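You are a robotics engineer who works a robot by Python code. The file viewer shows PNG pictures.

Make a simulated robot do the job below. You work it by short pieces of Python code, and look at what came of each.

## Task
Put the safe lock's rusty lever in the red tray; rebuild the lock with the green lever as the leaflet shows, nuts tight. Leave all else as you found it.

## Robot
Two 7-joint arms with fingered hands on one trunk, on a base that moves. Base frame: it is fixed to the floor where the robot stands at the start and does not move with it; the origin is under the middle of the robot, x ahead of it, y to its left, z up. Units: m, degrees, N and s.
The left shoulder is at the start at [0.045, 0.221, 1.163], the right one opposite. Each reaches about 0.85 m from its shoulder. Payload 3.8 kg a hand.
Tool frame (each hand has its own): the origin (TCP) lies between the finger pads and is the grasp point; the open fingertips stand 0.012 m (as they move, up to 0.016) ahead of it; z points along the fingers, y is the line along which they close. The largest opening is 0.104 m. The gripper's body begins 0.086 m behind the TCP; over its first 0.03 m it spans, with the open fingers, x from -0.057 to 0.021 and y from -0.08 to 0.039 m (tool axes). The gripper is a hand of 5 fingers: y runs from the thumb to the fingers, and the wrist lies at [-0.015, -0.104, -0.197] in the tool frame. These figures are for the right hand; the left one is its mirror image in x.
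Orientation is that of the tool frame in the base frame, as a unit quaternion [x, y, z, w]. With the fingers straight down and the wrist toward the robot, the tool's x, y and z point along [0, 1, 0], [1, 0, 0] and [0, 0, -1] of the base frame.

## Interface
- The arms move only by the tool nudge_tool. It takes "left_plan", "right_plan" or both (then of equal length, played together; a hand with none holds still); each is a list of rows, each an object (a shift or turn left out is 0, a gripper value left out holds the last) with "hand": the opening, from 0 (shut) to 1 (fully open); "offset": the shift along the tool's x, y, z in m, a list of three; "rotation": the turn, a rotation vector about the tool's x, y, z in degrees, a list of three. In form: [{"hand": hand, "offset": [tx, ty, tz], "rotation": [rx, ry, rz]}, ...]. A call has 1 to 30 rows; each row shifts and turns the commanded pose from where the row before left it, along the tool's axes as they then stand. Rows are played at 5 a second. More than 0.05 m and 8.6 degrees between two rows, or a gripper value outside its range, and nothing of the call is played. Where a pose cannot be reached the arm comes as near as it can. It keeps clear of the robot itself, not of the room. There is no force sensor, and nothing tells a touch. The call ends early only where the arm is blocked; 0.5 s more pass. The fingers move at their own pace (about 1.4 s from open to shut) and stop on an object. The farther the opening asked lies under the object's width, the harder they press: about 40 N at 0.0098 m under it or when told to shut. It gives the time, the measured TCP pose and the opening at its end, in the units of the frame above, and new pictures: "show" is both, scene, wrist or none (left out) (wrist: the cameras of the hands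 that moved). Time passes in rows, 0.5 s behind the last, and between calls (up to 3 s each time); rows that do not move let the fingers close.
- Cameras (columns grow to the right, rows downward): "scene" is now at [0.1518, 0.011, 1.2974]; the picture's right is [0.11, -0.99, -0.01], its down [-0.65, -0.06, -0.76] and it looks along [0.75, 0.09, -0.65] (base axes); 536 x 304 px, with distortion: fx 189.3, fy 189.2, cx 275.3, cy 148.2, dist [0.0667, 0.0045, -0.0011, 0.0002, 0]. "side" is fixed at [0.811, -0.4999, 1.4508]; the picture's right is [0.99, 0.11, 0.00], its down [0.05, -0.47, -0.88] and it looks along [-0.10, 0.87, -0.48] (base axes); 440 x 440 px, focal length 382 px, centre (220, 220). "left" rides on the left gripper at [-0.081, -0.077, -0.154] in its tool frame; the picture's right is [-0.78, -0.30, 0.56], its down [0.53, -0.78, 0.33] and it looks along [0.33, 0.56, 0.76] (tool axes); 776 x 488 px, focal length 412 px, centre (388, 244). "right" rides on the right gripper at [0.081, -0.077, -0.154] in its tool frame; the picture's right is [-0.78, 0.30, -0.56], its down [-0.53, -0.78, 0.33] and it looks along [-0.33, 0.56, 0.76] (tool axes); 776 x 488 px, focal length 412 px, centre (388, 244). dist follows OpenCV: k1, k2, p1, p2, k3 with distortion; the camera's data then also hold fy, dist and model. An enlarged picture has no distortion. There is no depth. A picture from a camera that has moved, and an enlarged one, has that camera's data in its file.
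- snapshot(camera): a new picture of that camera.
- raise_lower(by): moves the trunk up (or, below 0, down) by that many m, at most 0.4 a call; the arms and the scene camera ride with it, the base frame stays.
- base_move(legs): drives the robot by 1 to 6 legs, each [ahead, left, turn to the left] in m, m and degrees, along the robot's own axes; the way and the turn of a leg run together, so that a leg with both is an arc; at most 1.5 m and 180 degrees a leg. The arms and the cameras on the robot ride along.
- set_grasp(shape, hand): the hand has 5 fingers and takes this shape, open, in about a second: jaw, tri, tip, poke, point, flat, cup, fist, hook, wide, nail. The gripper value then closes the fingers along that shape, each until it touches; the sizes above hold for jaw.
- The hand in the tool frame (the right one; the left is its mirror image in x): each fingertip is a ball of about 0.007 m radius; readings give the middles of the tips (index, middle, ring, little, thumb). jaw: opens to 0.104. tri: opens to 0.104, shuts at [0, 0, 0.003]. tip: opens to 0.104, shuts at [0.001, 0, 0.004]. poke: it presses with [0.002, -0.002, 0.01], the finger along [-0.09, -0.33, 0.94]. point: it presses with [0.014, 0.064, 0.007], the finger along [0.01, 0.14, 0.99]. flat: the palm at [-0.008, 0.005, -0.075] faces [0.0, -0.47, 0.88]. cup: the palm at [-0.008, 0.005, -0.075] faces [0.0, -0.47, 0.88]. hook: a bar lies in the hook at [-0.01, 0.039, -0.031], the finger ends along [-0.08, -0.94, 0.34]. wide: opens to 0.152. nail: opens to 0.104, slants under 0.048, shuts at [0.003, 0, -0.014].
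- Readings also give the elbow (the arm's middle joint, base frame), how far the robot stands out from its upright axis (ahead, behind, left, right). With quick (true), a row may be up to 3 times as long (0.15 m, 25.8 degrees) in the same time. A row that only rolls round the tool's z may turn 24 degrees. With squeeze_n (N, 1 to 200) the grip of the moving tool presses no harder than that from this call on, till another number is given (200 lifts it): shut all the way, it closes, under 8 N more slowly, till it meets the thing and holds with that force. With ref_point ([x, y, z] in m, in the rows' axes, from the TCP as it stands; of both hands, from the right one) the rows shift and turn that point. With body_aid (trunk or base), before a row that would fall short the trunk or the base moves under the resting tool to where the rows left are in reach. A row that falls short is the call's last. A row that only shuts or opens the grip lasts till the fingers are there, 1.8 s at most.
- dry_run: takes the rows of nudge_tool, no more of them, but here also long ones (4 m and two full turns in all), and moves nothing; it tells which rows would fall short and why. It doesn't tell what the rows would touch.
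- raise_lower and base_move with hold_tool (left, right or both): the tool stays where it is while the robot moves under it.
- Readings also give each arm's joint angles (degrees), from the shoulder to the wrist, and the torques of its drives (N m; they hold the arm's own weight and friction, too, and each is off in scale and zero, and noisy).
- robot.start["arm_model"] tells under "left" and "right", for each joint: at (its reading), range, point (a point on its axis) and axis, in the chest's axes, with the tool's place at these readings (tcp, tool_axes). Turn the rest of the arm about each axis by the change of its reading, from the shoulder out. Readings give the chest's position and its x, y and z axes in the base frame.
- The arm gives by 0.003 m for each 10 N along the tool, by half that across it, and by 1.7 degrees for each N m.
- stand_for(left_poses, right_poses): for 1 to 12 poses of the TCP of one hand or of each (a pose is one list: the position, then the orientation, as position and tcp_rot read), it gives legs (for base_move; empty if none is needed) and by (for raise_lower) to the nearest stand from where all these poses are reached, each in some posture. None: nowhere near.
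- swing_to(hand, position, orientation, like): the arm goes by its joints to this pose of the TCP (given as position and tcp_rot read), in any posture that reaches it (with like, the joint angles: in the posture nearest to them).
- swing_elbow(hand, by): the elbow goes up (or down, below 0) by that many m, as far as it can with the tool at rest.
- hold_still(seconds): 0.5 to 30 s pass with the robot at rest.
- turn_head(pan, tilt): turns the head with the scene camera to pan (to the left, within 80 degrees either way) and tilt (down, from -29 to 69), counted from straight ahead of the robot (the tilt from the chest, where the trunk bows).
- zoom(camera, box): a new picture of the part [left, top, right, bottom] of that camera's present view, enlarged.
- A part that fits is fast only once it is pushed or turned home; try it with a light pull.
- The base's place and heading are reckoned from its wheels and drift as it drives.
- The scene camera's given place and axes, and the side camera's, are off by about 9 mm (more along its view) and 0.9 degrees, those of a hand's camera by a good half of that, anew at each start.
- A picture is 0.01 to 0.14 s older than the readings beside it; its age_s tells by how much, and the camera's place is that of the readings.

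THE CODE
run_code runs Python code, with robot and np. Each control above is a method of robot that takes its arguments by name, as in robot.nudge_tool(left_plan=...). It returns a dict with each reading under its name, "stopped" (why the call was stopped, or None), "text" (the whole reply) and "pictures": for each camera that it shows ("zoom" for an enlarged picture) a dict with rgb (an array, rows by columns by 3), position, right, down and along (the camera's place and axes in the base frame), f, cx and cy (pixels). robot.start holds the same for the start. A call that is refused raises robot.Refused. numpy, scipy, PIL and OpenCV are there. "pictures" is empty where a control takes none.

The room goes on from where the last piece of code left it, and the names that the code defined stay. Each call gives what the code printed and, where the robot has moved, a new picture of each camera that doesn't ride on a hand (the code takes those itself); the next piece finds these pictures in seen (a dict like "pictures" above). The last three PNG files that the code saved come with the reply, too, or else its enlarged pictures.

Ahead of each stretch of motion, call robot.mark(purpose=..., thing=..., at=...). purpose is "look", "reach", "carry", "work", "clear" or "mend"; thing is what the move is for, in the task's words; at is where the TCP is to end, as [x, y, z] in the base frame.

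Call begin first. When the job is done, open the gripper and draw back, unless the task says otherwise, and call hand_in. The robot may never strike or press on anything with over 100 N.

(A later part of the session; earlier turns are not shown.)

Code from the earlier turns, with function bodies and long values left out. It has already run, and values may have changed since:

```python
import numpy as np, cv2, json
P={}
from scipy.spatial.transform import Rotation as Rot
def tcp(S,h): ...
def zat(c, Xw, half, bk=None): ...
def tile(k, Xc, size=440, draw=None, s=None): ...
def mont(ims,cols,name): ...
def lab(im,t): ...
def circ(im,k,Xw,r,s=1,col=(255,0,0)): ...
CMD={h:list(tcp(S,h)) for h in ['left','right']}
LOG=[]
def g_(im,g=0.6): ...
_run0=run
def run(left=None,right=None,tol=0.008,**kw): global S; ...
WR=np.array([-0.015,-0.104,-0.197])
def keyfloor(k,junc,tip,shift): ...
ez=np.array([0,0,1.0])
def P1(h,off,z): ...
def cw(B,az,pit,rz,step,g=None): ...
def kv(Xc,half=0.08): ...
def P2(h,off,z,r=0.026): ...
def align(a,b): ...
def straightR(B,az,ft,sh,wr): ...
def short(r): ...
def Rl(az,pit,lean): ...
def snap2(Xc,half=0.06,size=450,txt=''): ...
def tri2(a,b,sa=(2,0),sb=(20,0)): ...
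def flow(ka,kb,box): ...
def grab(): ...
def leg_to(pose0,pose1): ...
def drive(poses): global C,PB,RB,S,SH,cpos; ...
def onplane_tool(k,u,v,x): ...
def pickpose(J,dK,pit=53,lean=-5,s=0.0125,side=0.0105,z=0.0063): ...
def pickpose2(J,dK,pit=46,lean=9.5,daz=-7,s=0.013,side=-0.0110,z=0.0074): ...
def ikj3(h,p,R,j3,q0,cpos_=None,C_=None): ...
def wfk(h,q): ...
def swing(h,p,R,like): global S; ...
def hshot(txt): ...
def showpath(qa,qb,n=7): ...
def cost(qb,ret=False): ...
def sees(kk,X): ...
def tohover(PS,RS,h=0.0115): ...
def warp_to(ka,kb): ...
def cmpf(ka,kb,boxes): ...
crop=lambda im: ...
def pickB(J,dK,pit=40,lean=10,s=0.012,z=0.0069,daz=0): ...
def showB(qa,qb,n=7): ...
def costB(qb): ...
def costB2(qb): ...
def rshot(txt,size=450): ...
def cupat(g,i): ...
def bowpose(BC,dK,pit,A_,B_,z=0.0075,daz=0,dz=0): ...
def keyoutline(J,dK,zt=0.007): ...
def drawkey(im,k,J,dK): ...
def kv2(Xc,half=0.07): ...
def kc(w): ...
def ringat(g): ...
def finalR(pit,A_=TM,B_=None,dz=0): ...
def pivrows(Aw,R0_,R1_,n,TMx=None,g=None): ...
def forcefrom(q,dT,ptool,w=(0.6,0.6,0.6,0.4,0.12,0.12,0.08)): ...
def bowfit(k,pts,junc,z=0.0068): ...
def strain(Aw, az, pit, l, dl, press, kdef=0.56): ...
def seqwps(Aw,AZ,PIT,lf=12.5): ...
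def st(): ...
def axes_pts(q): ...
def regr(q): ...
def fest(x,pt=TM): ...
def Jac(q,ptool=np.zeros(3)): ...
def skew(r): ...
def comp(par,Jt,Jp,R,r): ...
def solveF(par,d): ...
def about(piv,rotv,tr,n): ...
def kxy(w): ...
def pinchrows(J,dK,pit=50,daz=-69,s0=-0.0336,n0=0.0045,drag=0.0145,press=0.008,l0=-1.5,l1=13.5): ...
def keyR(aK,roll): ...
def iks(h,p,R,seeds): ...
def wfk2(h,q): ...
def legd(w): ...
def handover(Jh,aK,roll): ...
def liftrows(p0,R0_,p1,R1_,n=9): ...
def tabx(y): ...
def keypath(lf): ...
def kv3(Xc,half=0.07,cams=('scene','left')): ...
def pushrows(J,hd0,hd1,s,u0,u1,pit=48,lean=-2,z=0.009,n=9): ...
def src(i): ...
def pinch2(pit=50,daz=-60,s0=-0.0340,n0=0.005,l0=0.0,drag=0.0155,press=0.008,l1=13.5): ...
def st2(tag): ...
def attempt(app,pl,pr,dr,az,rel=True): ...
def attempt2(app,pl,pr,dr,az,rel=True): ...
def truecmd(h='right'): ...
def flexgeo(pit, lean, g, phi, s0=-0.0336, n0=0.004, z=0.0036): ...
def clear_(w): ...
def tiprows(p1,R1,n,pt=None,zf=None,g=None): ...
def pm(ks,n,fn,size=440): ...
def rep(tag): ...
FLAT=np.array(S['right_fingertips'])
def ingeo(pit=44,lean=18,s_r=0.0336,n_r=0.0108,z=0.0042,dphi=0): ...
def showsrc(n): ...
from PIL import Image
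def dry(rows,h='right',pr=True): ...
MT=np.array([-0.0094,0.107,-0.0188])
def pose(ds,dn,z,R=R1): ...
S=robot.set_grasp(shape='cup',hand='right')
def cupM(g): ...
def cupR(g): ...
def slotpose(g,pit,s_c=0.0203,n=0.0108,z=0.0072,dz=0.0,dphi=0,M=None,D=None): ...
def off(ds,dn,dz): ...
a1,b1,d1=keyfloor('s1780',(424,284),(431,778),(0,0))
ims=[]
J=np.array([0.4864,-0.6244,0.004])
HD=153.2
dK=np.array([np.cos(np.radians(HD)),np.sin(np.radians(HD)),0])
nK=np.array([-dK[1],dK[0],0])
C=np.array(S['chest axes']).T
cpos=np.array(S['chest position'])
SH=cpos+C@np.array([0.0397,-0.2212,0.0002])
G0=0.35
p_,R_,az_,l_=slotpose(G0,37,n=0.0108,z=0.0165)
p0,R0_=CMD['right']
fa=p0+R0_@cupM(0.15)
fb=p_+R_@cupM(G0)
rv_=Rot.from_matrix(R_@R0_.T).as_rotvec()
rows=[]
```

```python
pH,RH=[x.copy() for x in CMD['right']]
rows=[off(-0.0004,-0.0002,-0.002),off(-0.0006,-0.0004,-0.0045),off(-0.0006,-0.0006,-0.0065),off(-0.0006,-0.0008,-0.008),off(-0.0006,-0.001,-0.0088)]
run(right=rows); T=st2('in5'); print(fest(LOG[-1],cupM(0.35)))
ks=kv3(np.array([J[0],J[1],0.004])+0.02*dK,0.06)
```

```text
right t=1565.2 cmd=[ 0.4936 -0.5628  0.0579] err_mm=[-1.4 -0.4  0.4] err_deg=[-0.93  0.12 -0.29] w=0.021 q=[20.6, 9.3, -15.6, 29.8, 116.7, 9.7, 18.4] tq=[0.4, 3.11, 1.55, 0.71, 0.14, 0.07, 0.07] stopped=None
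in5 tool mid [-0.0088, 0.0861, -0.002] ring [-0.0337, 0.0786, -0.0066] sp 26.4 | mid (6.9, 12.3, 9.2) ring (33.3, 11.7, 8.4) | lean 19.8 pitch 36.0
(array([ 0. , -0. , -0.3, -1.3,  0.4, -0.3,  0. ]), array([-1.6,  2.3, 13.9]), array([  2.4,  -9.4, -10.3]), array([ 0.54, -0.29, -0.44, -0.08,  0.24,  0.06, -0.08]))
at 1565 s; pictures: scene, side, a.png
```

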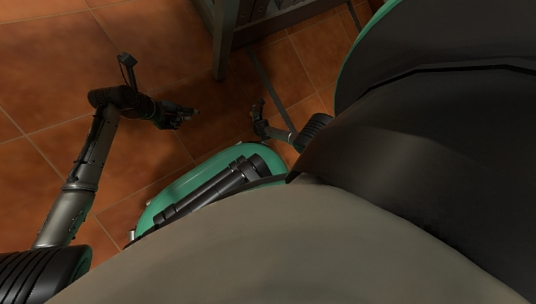

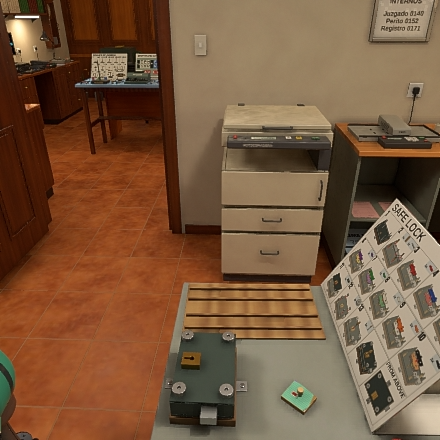

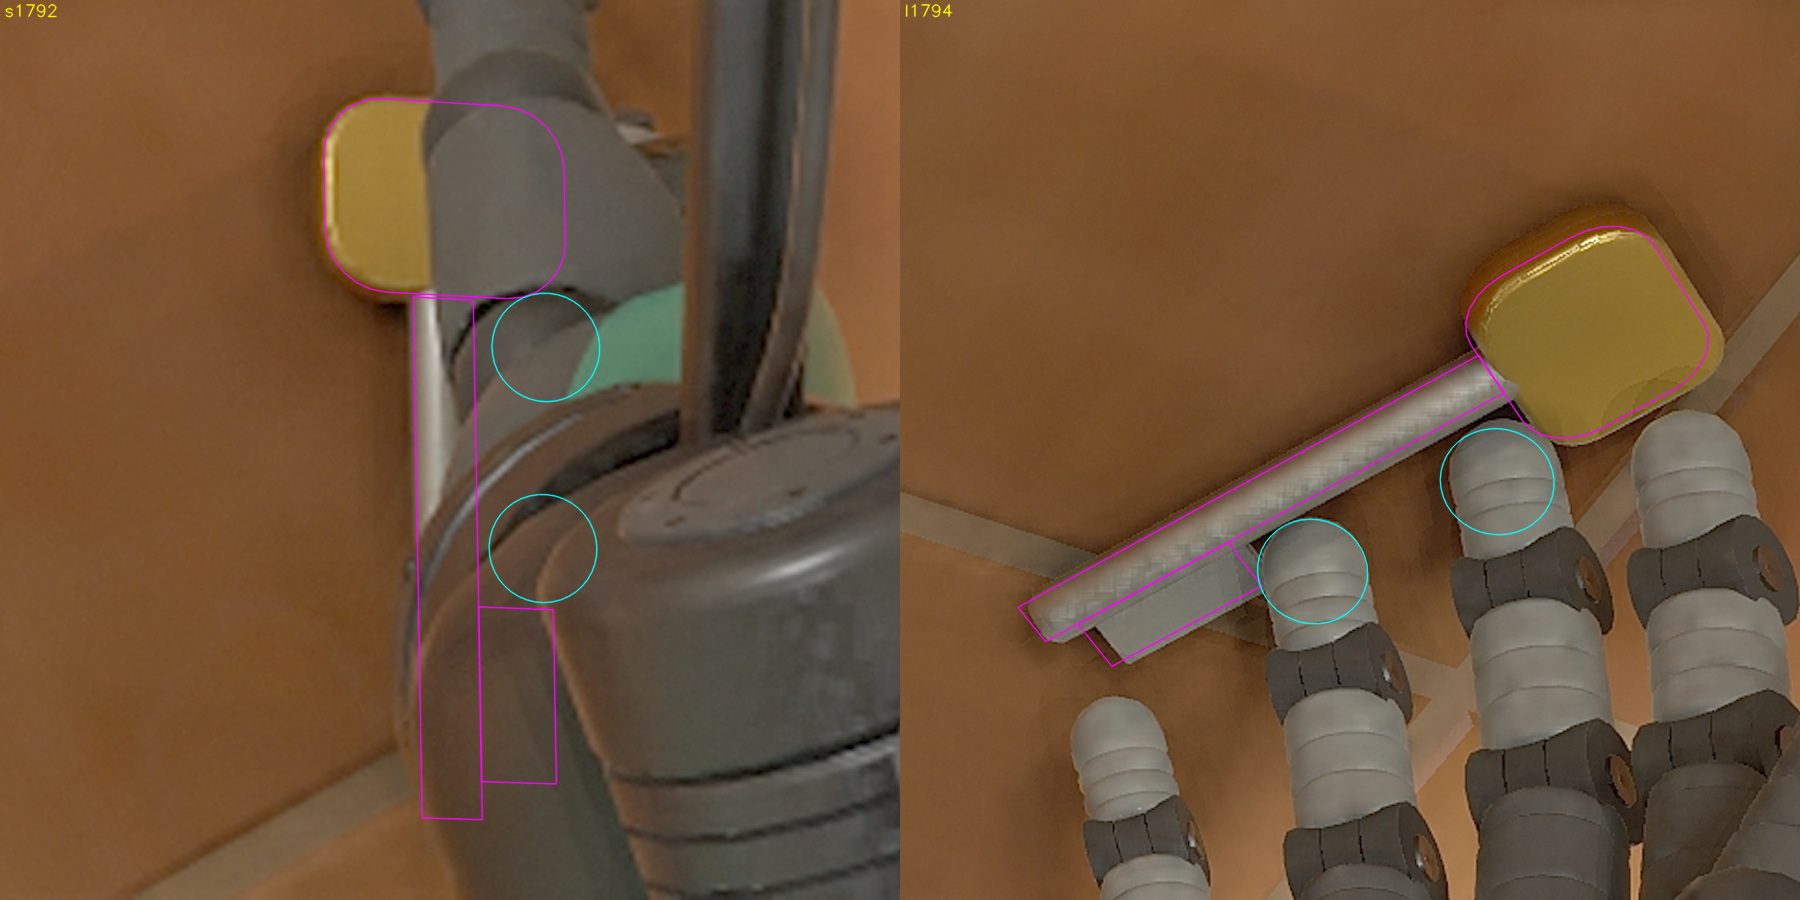

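```python
pI,RI=[x.copy() for x in CMD['right']]
Xc=np.array([J[0],J[1],0.012])+0.02*dK
def shot(tag):
    kk=zat('left',Xc,0.06); im=np.ascontiguousarray(g_(tile(kk,None,600),0.55)); lab(im,kk); cv2.putText(im,tag,(5,590),0,0.7,(255,255,0),2); return im
robot.mark(purpose='mend',thing='key',at=[float(a) for a in pI+0.015*ez])
ims=[shot('floor')]
run(right=[(pI+ez*d,RI,None) for d in (0.002,0.007,0.015)]); st2('lift'); ims.append(shot('t=%.1f'%S['time']))
S=robot.hold_still(seconds=1.0); st2('h1'); ims.append(shot('t=%.1f'%S['time']))
mont(ims,3,'a.png')
```

```text
right t=1566.4 cmd=[ 0.4936 -0.5628  0.0729] err_mm=[ 1.5  1.  -0.1] err_deg=[-0.18 -0.2   0.04] w=0.0221 q=[15.3, 15.3, -24.1, 43.0, 140.1, 14.8, 4.5] tq=[0.47, 3.27, 2.4, 2.33, -0.37, 0.2, 0.08] stopped=None
lift tool mid [-0.0099, 0.0888, -0.0034] ring [-0.0348, 0.0789, -0.0078] sp 27.2 | mid (5.2, 12.1, 21.8) ring (32.2, 9.6, 22.3) | lean 19.8 pitch 36.9
h1 tool mid [-0.0099, 0.0888, -0.0034] ring [-0.0348, 0.0789, -0.0078] sp 27.2 | mid (5.4, 11.7, 21.5) ring (32.4, 9.2, 22.1) | lean 19.7 pitch 37.0
at 1567 s; pictures: scene, side, a.png
```

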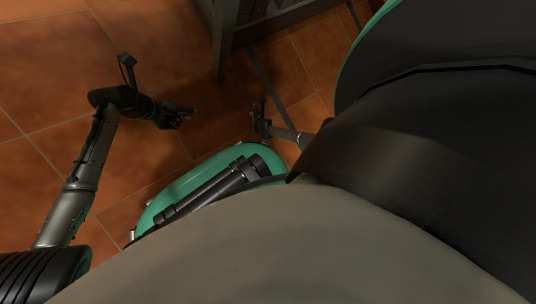

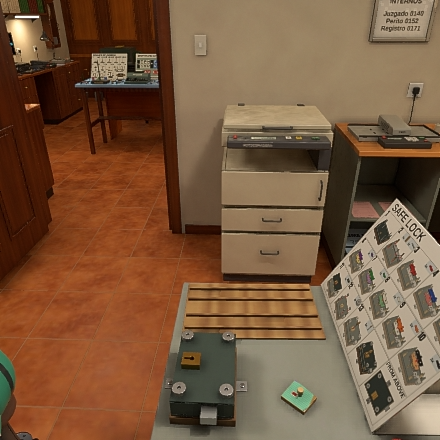

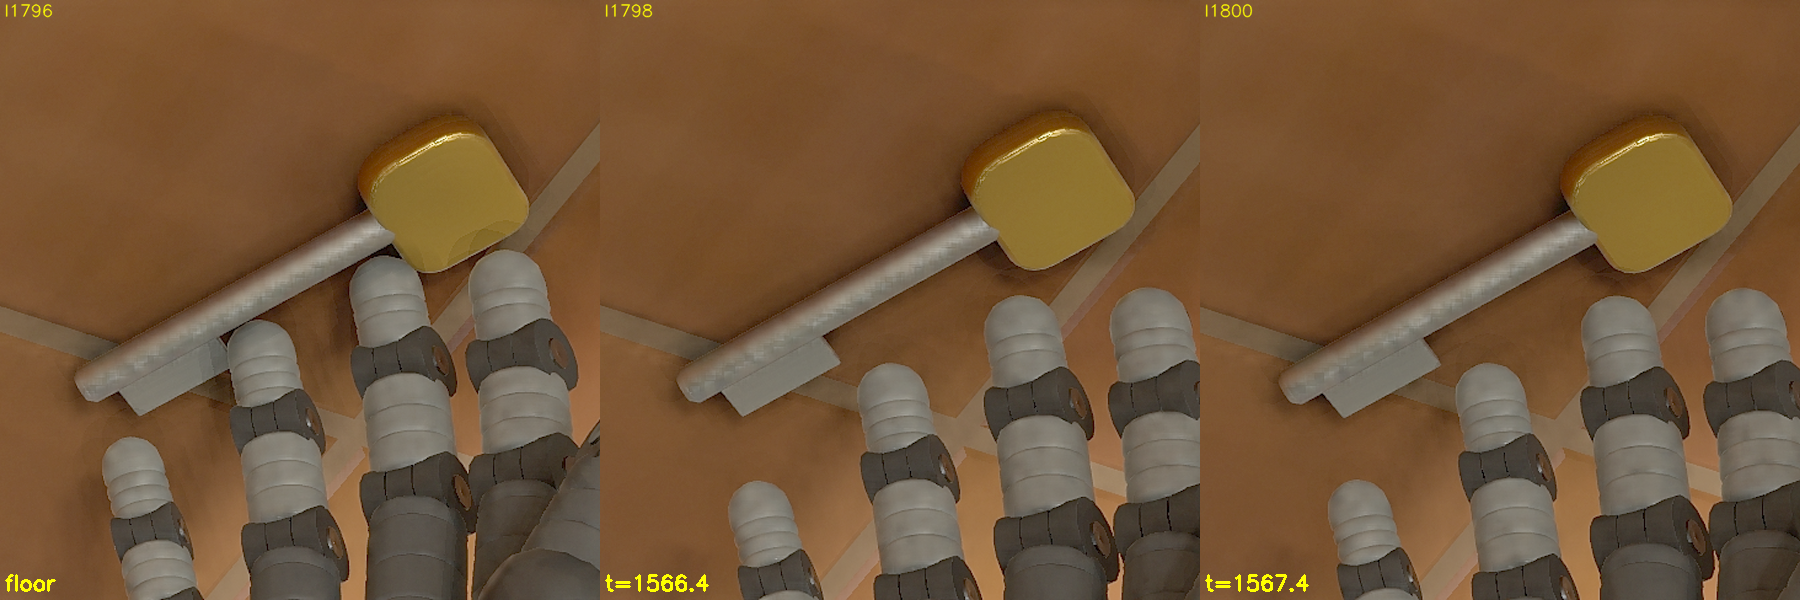

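```python
pH=pI-0.0002*dK-0.0006*nK; RH=RI
rows=[off(0,0.0005,0.009),off(0,0.0003,0.004),off(0,0,0.001),off(0,0,-0.001),off(0,0,-0.002),off(0,0,-0.0027)]
print(np.linalg.norm(rows[-1][0]+RH@WR-SH))
run(right=rows); T=st2('in6'); print(fest(LOG[-1],cupM(0.35)))
ks=kv3(np.array([J[0],J[1],0.004])+0.02*dK,0.06)
```

```text
0.6171084019463611
right t=1569.0 cmd=[ 0.494  -0.5624  0.0552] err_mm=[-4.  -1.3 -2.5] err_deg=[-4.08  1.91 -0.5 ] w=0.0191 q=[23.9, 6.5, -11.4, 24.0, 111.3, 11.6, 18.0] tq=[-1.9, 4.91, 3.14, -3.05, 0.51, -0.83, 0.22] stopped=None
time: 1569.0
left_position: [0.5512, -0.3592, 0.2569]
left_tcp_rot: [0.184, 0.823, -0.524, -0.119]
left_gripper_width: 0.0469
left_shape: tri
left_fingertips: [[-0.0089, 0.0306, 0.004], [0.0086, 0.0301, 0.0041], [0.0253, -0.007, -0.055], [0.0359, -0.0076, -0.0616], [0.0007, -0.0302, 0.0029]]
left_joint angles: [39.1, 2.1, -43.1, 63.1, 38.0, -67.8, 85.4]
left_joint torques: [7.61, -2.52, 1.42, 6.58, 0.42, -0.01, 0.2]
left_elbow: [0.3461, -0.0789, 0.5843]
right_position: [0.49, -0.5637, 0.0527]
right_tcp_rot: [0.941, -0.118, 0.205, -0.242]
right_gripper_width: 0.0191
right_shape: cup
right_finge
Traceback (most recent call last):
  File "code554", line 4, in <module>
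    run(right=rows); T=st2('in6'); print(fest(LOG[-1],cupM(0.35)))
    ~~~^^^^^^^^^^^^
  File "code163", line 14, in run
    print(S['text'][:600]); raise RuntimeError('off the commanded pose')
                            ^^^^^^^^^^^^^^^^^^^^^^^^^^^^^^^^^^^^^^^^^^^^
RuntimeError: off the commanded pose
at 1569 s; pictures: scene, side
```

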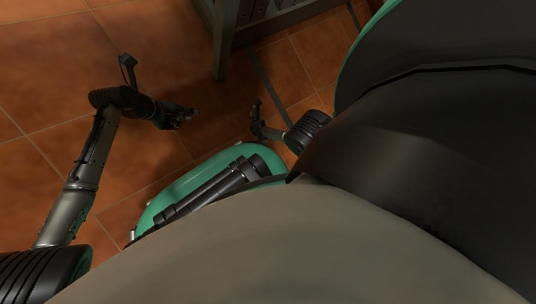

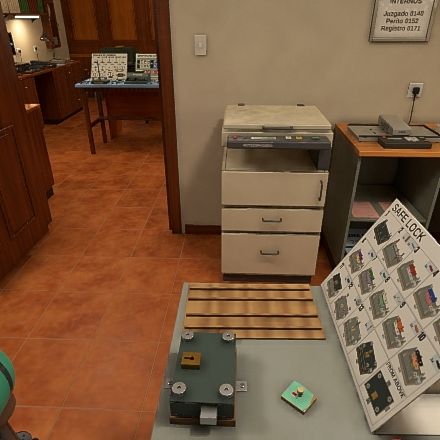

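```python
T=st2('in6'); print(fest(LOG[-1],cupM(0.35)))
ks=kv3(np.array([J[0],J[1],0.004])+0.02*dK,0.06)
kk=zat('left',np.array([J[0],J[1],0.007])+0.02*dK+0.008*nK,0.035); im=np.ascontiguousarray(g_(tile(kk,None,1100),0.55)); lab(im,kk); Image.fromarray(im.astype(np.uint8)).save('b.png')
```

```text
in6 tool mid [-0.006, 0.0818, 0.0007] ring [-0.0305, 0.0751, -0.0056] sp 26.2 | mid (7.1, 11.4, 9.0) ring (33.2, 12.3, 9.3) | lean 19.2 pitch 32.2
(array([-2.6,  2.2,  1.4, -4.9,  0.8, -1.3,  0.2]), array([-4.2, 10.1, 47.4]), array([  8.4, -32. , -35.6]), array([ 0.41, -0.41,  0.6 , -0.52,  0.05,  0.  , -0.15]))
at 1569 s; pictures: a.png, b.png
```

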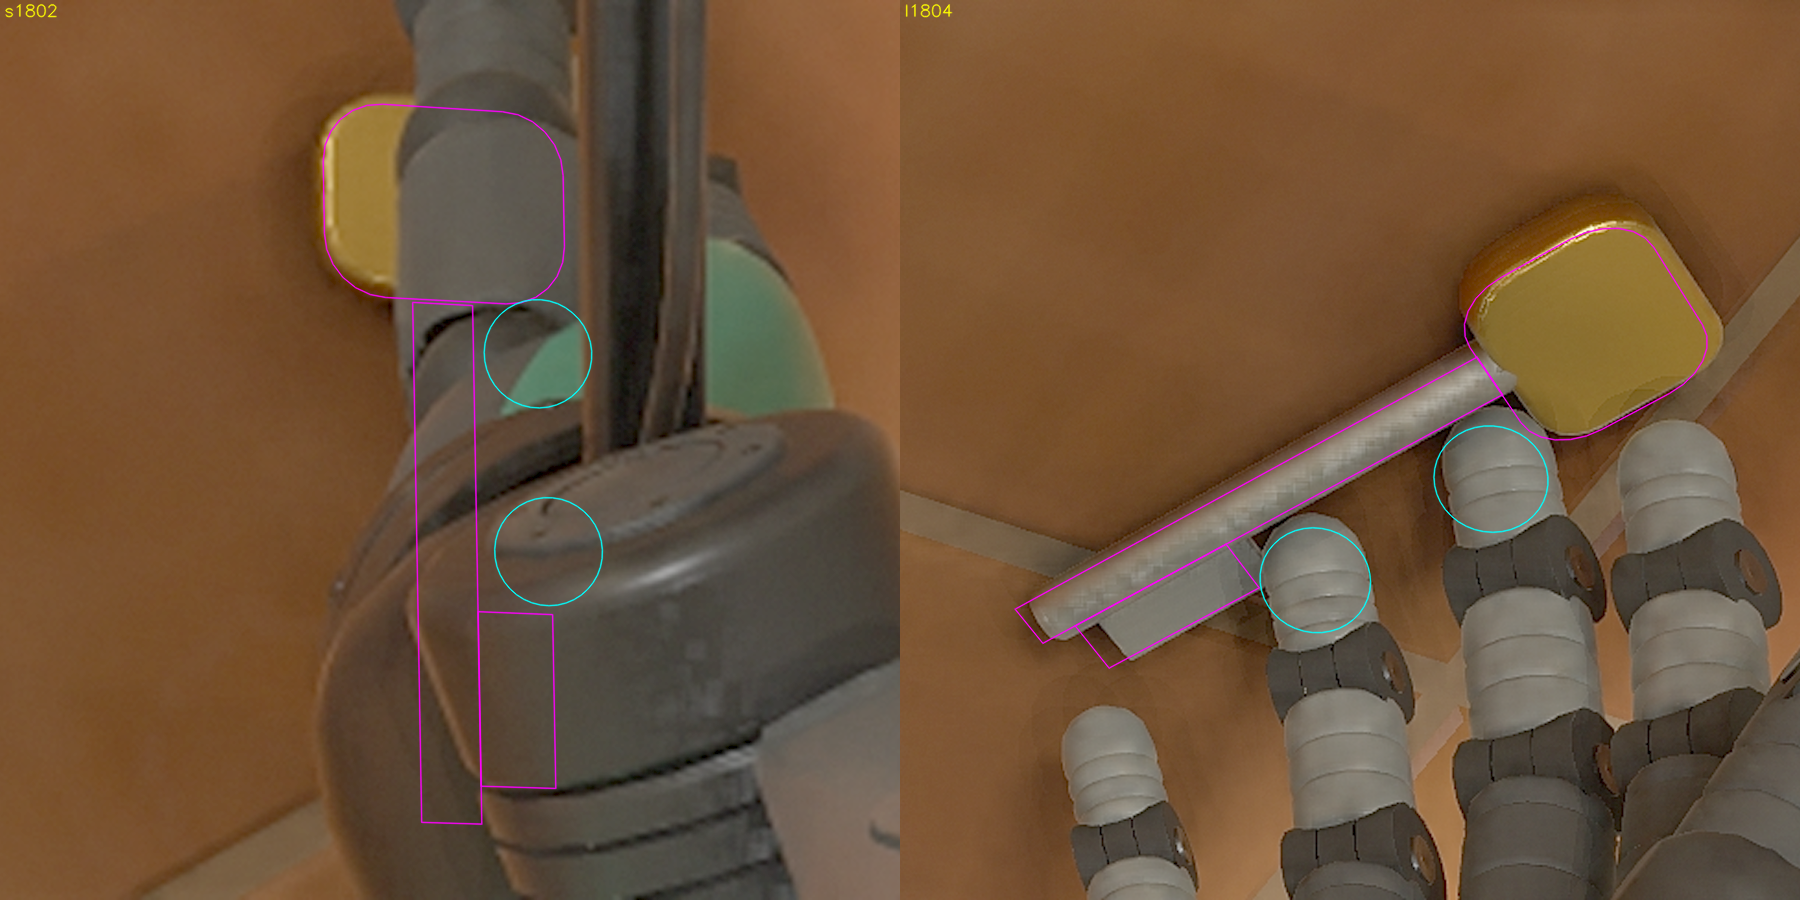

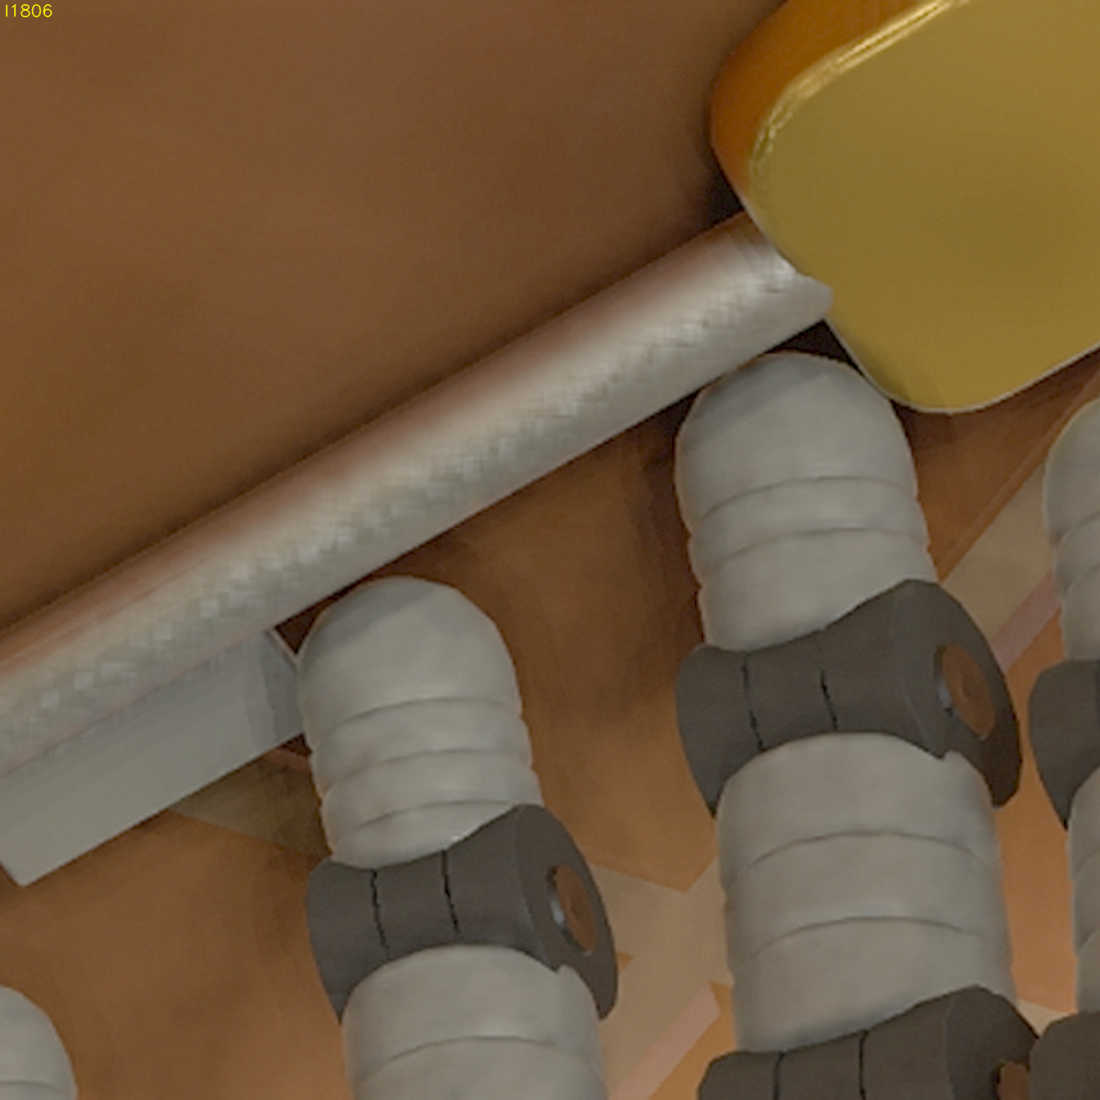

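```python
robot.mark(purpose='mend',thing='key')if False else None
pe=pH+0.0*ez; fc=pe+RH@(cupM(0.35)+cupR(0.35))/2; print(kc(fc))
def slot2(g,dn,z): 
    k_=kc(fc); p,R,az,l=slotpose(g,37,s_c=k_[0]/1000,n=k_[1]/1000+dn,z=z); return p,R
zt=fc[2]+0.0002
rows=[(pH-0.0012*ez,RH,0.35),(pH+0.0002*ez,RH,0.35)]
for i in range(1,7):
    g=0.35+0.055*i; p,R=slot2(g,-0.0004*i,zt); rows.append((p,R,g))
print(np.round(slot2(0.35,0,fc[2])[0]-pH,4),[round(float(np.linalg.norm(r[0]+r[1]@WR-SH)),4) for r in rows],short(dry(rows,pr=False)))
robot.mark(purpose='mend',thing='key',at=[float(a) for a in rows[-1][0]])
_run0(right=rows); T=st2('open'); print(fest(LOG[-1],cupM(0.68)))
ks=kv3(np.array([J[0],J[1],0.004])+0.02*dK,0.06)
kk=zat('left',np.array([J[0],J[1],0.007])+0.02*dK+0.008*nK,0.035); im=np.ascontiguousarray(g_(tile(kk,None,1100),0.55)); lab(im,kk); Image.fromarray(im.astype(np.uint8)).save('b.png')
```

```text
(19.5, 9.2, 7.7)
[ 0. -0. -0.] [0.6156, 0.6142, 0.6133, 0.6125, 0.6118, 0.6114, 0.6111, 0.6109] OK
time: 1569.8
left_position: [0.5513, -0.3604, 0.2558]
left_tcp_rot: [0.184, 0.823, -0.524, -0.119]
left_gripper_width: 0.0469
left_shape: tri
left_fingertips: [[-0.0089, 0.0306, 0.004], [0.0086, 0.0301, 0.0041], [0.0253, -0.007, -0.055], [0.0359, -0.0076, -0.0616], [0.0007, -0.0302, 0.0029]]
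left_joint angles: [39.2, 2.2, -43.1, 63.2, 38.0, -67.8, 85.4]
left_joint torques: [7.19, -2.46, 1.27, 6.56, 0.42, 0.08, 0.19]
left_elbow: [0.3463, -0.0817, 0.5833]
right_position: [0.4933, -0.5613, 0.0486]
right_tcp_rot: [0.95, -0.114, 0.195, -0.217]
right_gripper_width: 0.0225
right_shape: cup
right_fingertips: [[0.0162, 0.0772, -0.0081], [-0.0146, 0.0931, -0.0071], [-0.0348, 0.0784, -0.0072], [-0.0592, 0.0578, -0.0228], [0.0541, 0.0412, -0.0341]]
right_joint angles: [25.9, 4.9, -10.8, 21.8, 113.7, 15.2, 13.2]
right_joint torques: [-2.94, 3.88, 2.38, -3.94, 0.8, 0.03, 0.29]
right_elbow: [0.3467, -0.5378, 0.5781]
right joints allow a turn about the tool's z of: [0.0, 0.0]
trunk travel left (down, up): [-0.001, 0.456]
robot x, y, heading: [0.1563, -0.3177, 7.3]
stands out: [0.501, 0.383, 0.357, 0.372]
chest position: [0.2742, -0.3006, 0.8897]
chest axes: [[0.8525, 0.1108, -0.5109], [-0.1299, 0.9915, -0.0017], [0.5064, 0.0678, 0.8596]]
head pan, tilt: [-40.1, 61.9]
stopped in row 2 (right hand): the arm was blocked; the commanded pose is now the measured one
right t=1569.8 cmd=[ 0.4984 -0.5422  0.0591] err_mm=[ -5.1 -19.1 -10.5] err_deg=[-7.71  1.43 -3.81] w=0.0225 q=[25.9, 4.9, -10.8, 21.8, 113.7, 15.2, 13.2] tq=[-2.94, 3.88, 2.38, -3.94, 0.8, 0.03, 0.29] stopped=stopped in row 2 (right hand): the arm was blocked; the commanded pose is now the measured one
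Traceback (most recent call last):
  File "code556", line 11, in <module>
    _run0(right=rows); T=st2('open'); print(fest(LOG[-1],cupM(0.68)))
    ~~~~~^^^^^^^^^^^^
  File "code38", line 18, in run
    raise RuntimeError('stopped: '+str(S['stopped']))
RuntimeError: stopped: stopped in row 2 (right hand): the arm was blocked; the commanded pose is now the measured one
at 1570 s; pictures: scene, side
```

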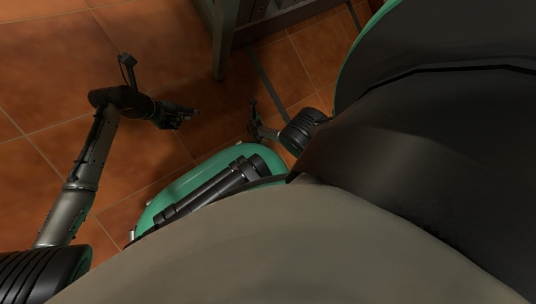

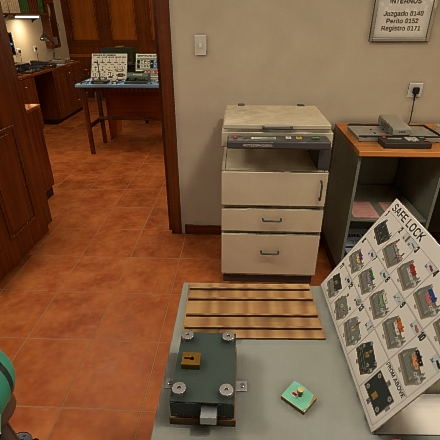

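```python
T=st2('blk2'); print(fest(LOG[-1],cupM(0.35)))
pc,Rc=truecmd('right'); pm_,Rm=tcp(S,'right'); print(pc,pm_,np.degrees(Rot.from_matrix(Rc@Rm.T).as_rotvec()))
ks=kv3(np.array([J[0],J[1],0.004])+0.02*dK,0.06)
```

```text
blk2 tool mid [-0.0146, 0.0931, -0.0071] ring [-0.0348, 0.0784, -0.0072] sp 25.0 | mid (11.5, 24.9, 7.3) ring (34.5, 15.3, 7.6) | lean 18.7 pitch 28.8
(array([-4. ,  1.6,  0.8, -5.7,  1.1, -0.5,  0.2]), array([ 1.8,  7.2, 27.7]), array([  8.3, -19.2, -19.6]), array([ 1.63, -0.54, -0.12, -0.88,  0.22,  0.06, -0.07]))
[ 0.4923 -0.5616  0.0498] [ 0.4933 -0.5613  0.0486] [ 2.905  -1.2181 -0.0032]
at 1570 s; pictures: scene, side, a.png
```

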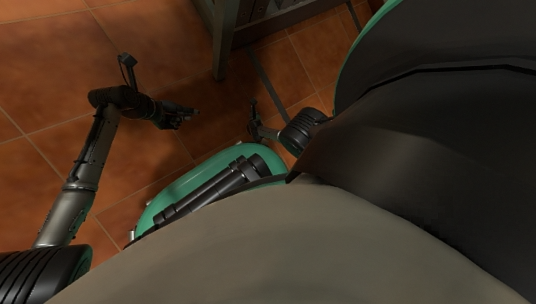

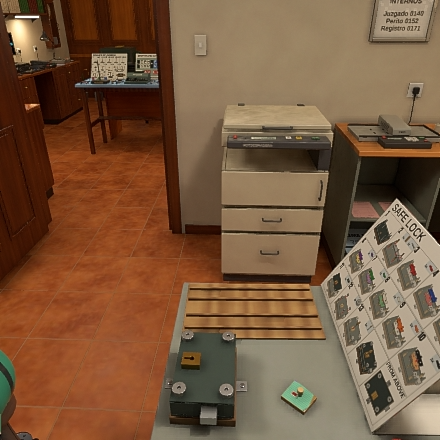

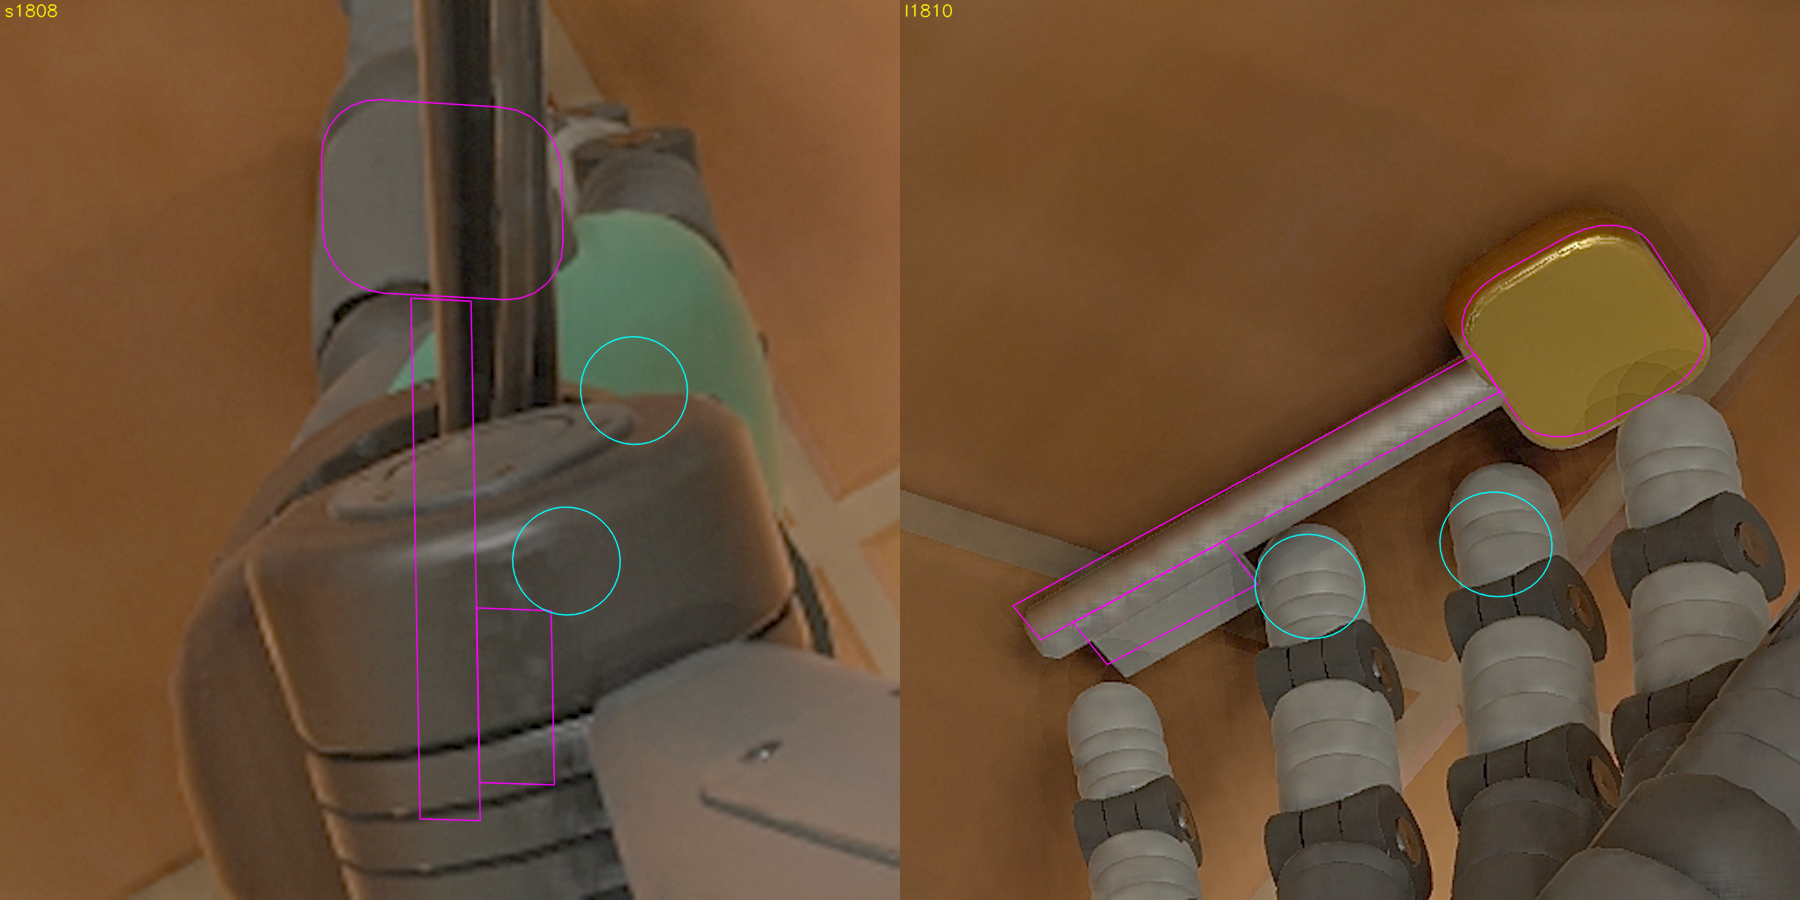

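```python
CMD['right']=[pc,Rc]
a2,b2,d2=keyfloor('l1810',(1490-900,383),(1040-900,638),(0,0))
G0=0.35
p_,R_,az_,l_=slotpose(G0,38,n=0.0125,z=0.017)
robot.mark(purpose='mend',thing='key',at=[float(a) for a in p_])
rows=[(pc+ez*0.004,Rc,G0),(pc+ez*0.011,Rc,G0)]
fa=pc+ez*0.011+Rc@cupM(G0); fb=p_+R_@cupM(G0); rv_=Rot.from_matrix(R_@Rc.T).as_rotvec()
for t in (0.4,0.8,1.0):
    R=Rot.from_rotvec(rv_*t).as_matrix()@Rc; f=fa+(fb-fa)*t+ez*0.003*np.sin(np.pi*t); rows.append((f-R@cupM(G0),R,G0))
print(kc(fa),kc(fb),short(dry(rows,pr=False)))
_run0(right=rows); T=st2('hov4'); print(S['trunk travel left (down, up)'])
ks=kv3(np.array([J[0],J[1],0.004])+0.02*dK,0.06)
```

```text
junction [ 0.4851 -0.6259  0.004 ] tip [ 0.4237 -0.5969  0.004 ] len 0.068 az 154.7
(8.1, 13.1, 16.2) (6.6, 12.5, 17.0) OK
right t=1571.3 cmd=[ 0.4915 -0.5657  0.0683] err_mm=[ 0.2 -0.5  2.5] err_deg=[-0.27 -0.07 -0.13] w=0.0205 q=[15.1, 10.1, -10.9, 39.2, 136.3, 8.9, -4.6] tq=[0.34, 2.98, 2.43, 2.22, -0.35, 0.05, 0.06] stopped=None
hov4 tool mid [-0.0094, 0.0871, -0.0028] ring [-0.0361, 0.0793, -0.0081] sp 28.3 | mid (6.4, 15.1, 19.5) ring (34.7, 14.9, 18.9) | lean 19.8 pitch 37.8
[-0.001, 0.456]
at 1571 s; pictures: scene, side, a.png
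```

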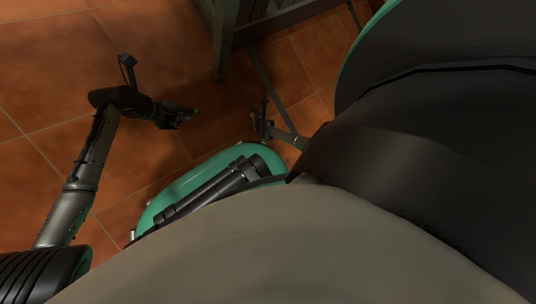

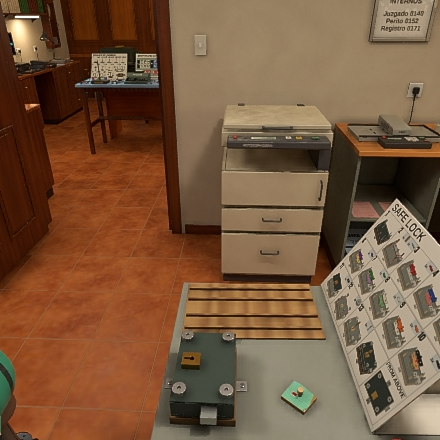

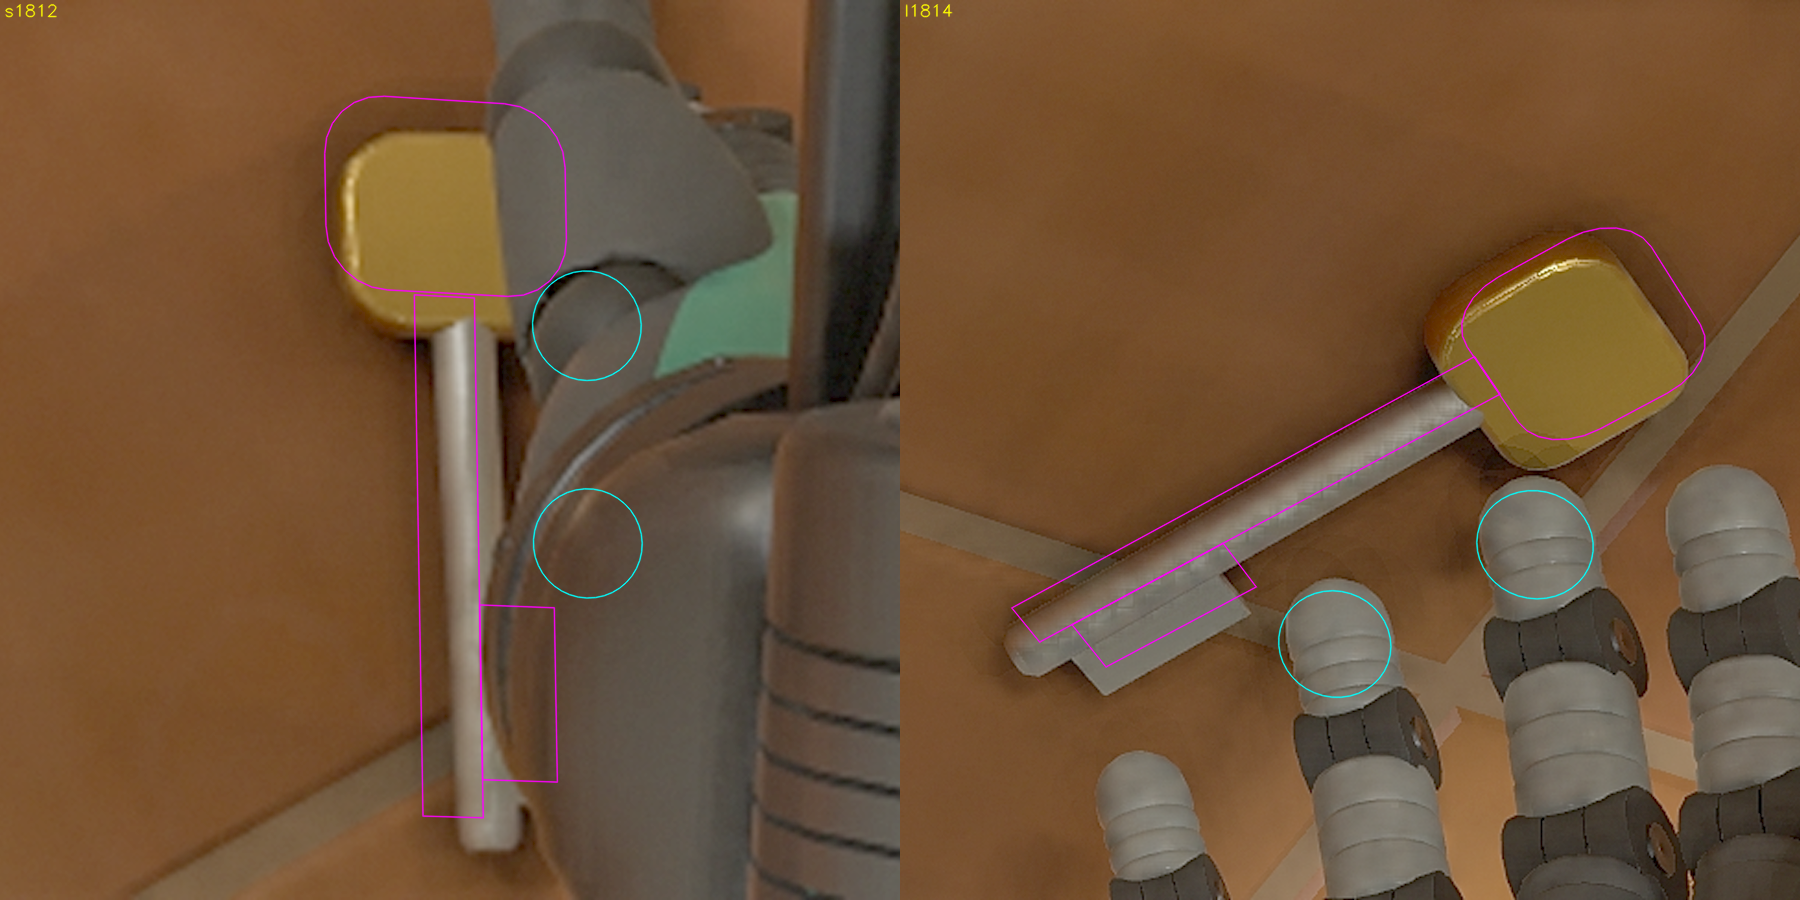

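```python
a1,b1,d1=keyfloor('s1812',(463,332),(490,848),(0,0))
a2,b2,d2=keyfloor('l1814',(1466-900,400),(1020-900,652),(0,0))
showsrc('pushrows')
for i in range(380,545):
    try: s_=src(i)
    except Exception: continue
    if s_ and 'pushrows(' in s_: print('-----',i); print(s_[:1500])
```

```text
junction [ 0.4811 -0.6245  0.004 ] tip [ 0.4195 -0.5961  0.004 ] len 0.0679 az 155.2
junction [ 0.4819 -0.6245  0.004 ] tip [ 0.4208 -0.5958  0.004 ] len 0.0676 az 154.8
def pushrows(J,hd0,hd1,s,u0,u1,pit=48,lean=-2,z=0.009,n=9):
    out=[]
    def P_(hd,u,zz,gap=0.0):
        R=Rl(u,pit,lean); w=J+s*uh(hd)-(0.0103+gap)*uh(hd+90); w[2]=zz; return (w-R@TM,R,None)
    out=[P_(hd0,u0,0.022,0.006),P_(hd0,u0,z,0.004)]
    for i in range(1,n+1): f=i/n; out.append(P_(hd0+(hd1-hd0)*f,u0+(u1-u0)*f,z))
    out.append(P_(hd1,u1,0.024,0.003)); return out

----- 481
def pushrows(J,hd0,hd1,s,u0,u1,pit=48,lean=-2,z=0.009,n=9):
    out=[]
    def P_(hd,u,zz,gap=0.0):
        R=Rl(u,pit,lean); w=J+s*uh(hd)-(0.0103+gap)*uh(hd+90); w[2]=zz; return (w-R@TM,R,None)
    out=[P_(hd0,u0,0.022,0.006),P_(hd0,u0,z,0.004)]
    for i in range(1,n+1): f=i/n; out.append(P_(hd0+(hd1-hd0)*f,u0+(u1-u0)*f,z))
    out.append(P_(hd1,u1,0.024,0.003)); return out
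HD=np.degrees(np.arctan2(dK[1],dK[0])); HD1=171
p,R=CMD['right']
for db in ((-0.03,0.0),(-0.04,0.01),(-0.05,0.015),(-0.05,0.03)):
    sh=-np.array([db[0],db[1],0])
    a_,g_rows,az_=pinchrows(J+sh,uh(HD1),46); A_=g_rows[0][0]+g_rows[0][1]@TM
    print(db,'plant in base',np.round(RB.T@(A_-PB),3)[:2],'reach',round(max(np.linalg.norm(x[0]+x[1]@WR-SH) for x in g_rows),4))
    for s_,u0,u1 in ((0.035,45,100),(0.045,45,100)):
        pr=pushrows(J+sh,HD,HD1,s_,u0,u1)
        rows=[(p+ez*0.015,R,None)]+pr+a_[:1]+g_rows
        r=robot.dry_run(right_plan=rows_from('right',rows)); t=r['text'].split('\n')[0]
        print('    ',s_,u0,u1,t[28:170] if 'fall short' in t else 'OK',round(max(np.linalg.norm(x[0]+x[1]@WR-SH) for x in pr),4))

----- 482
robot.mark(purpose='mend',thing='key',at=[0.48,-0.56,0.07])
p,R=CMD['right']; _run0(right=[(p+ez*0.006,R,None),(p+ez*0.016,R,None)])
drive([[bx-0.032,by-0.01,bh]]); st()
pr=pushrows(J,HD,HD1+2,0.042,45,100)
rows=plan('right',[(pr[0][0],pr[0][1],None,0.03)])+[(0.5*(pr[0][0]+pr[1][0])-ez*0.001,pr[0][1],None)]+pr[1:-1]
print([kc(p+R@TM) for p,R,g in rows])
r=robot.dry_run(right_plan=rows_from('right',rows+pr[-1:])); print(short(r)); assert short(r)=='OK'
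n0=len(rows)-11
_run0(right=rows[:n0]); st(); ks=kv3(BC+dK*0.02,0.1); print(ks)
at 1571 s; pictures: none, as the robot has not moved
```

```python
J=np.array([0.4815,-0.6245,0.004]); HD=155.0
def setkey(Jx,Jy,hd):
    global J,HD,dK,nK
    J=np.array([Jx,Jy,0.004]); HD=hd; dK=np.array([np.cos(np.radians(hd)),np.sin(np.radians(hd)),0]); nK=np.array([-dK[1],dK[0],0])
setkey(0.4815,-0.6245,155.0)
def U(a): return np.array([np.cos(np.radians(a)),np.sin(np.radians(a)),0])
def sweep(f0,hd0,hd1,pull,step=10,L=0.056):
    f=np.array(f0,float); out=[]; n=int(np.ceil(abs(hd1-hd0)/step)); hs=np.linspace(hd0,hd1,n+1)
    for a,b in zip(hs[:-1],hs[1:]):
        m=(a+b)/2; d=np.radians(a-b)*L; f=f+d*U(m+24-90)+pull(m)*d*U(m+24); out.append((b,f.copy()))
    return out
pull=lambda h: np.interp(h,[60,90,155],[0.12,0.6,0.7])
f0=J+0.0332*dK+0.0105*nK; f0[2]=0.0092
path=sweep(f0,155,-10,pull)
def hand(h): return Rl(np.interp(h,[-10,155],[85,68]),np.interp(h,[-10,155],[48,48]),np.interp(h,[-10,30,155],[7,2,1]))
q=np.array(S['right_joint angles'])
for h,f in path:
    R=hand(h); p=f-R@MT; q,e=ikj3('right',p,R,-11,q); print(round(h),np.round(f,3),round(np.linalg.norm(p+R@WR-SH),4),np.round(q))
R=hand(155); rows=[(f0+0.003*nK+0.012*ez-R@MT,R,None),(f0-R@MT,R,None)]+[(f-hand(h)@MT,hand(h),None) for h,f in path]
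r=dry(rows)
```

```text
145 [ 0.441 -0.61   0.009] 0.5979 [ 16.  14. -11.  44.  47. -25.  91.]
136 [ 0.438 -0.599  0.009] 0.5959 [ 15.  13. -11.  45.  44. -25.  93.]
126 [ 0.436 -0.588  0.009] 0.5944 [ 15.  12. -11.  46.  41. -25.  94.]
116 [ 0.437 -0.576  0.009] 0.5934 [ 15.  11. -11.  47.  38. -25.  96.]
106 [ 0.439 -0.565  0.009] 0.5929 [ 15.  10. -11.  47.  35. -25.  97.]
97 [ 0.443 -0.555  0.009] 0.593 [ 15.   9. -11.  47.  33. -26.  98.]
87 [ 0.449 -0.546  0.009] 0.5936 [ 16.   8. -11.  46.  31. -26.  98.]
77 [ 0.457 -0.539  0.009] 0.5947 [ 17.   7. -11.  46.  29. -26.  98.]
68 [ 0.466 -0.535  0.009] 0.5963 [ 19.   7. -11.  45.  29. -27.  98.]
58 [ 0.476 -0.534  0.009] 0.5981 [ 20.   7. -11.  44.  29. -27.  96.]
48 [ 0.485 -0.535  0.009] 0.6001 [ 22.   7. -11.  42.  30. -28.  95.]
39 [ 0.494 -0.537  0.009] 0.6022 [ 23.   7. -11.  41.  31. -28.  93.]
29 [ 0.503 -0.542  0.009] 0.6041 [ 24.   7. -11.  39.  32. -28.  90.]
19 [ 0.511 -0.547  0.009] 0.6051 [ 25.   8. -11.  39.  34. -27.  88.]
9 [ 0.518 -0.554  0.009] 0.606 [ 25.   8. -11.  38.  36. -26.  85.]
0 [ 0.523 -0.562  0.009] 0.6069 [ 25.   9. -11.  37.  38. -25.  81.]
-10 [ 0.527 -0.57   0.009] 0.6076 [ 26.  10. -11.  37.  42. -24.  77.]
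every row is in reach
right fingertips at the last pose, as now bent (base frame): [[0.553, -0.546, 0.027], [0.529, -0.545, 0.013], [0.502, -0.541, 0.019], [0.475, -0.537, 0.041], [0.585, -0.543, 0.076]]
at 1571 s; pictures: scene, side
```

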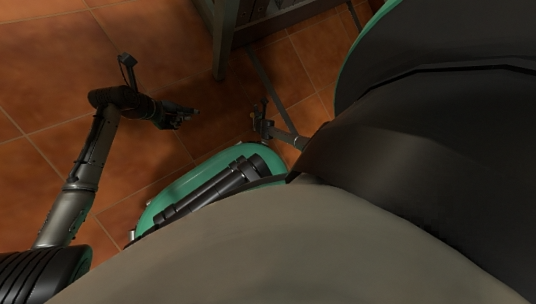

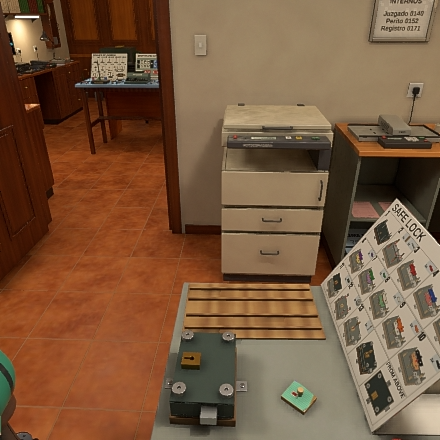

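```python
pull=lambda h: np.interp(h,[50,90,155],[0.12,0.35,0.45])
path=sweep(f0,155,-10,pull)
ims=[]
for c,Xz,hf in (('scene',np.array([0.45,-0.57,0.02]),0.16),('left',np.array([0.45,-0.57,0.04]),0.16)):
    kk=zat(c,Xz,hf); im=np.ascontiguousarray(g_(tile(kk,None,900),0.5)); lab(im,kk)
    for h,f in path:
        R=hand(h); p=f-R@MT
        circ(im,kk,f,0.002,1,(0,255,255)); circ(im,kk,p+R@FLAT[3],0.007,1,(255,255,0))
        d=U(h); n_=U(h+90); tp=f+0.035*d-0.0105*n_; tp[2]=0.004; circ(im,kk,tp,0.003,1,(255,0,255))
    ims.append(im)
mont(ims,2,'a.png'); print([np.round(f[:2],3).tolist() for h,f in path])
```

```text
[[0.444, -0.61], [0.442, -0.6], [0.443, -0.59], [0.445, -0.58], [0.449, -0.57], [0.455, -0.562], [0.462, -0.555], [0.47, -0.549], [0.48, -0.546], [0.489, -0.545], [0.499, -0.546], [0.508, -0.548], [0.516, -0.552], [0.524, -0.558], [0.531, -0.565], [0.537, -0.572], [0.541, -0.581]]
at 1571 s; pictures: a.png
```

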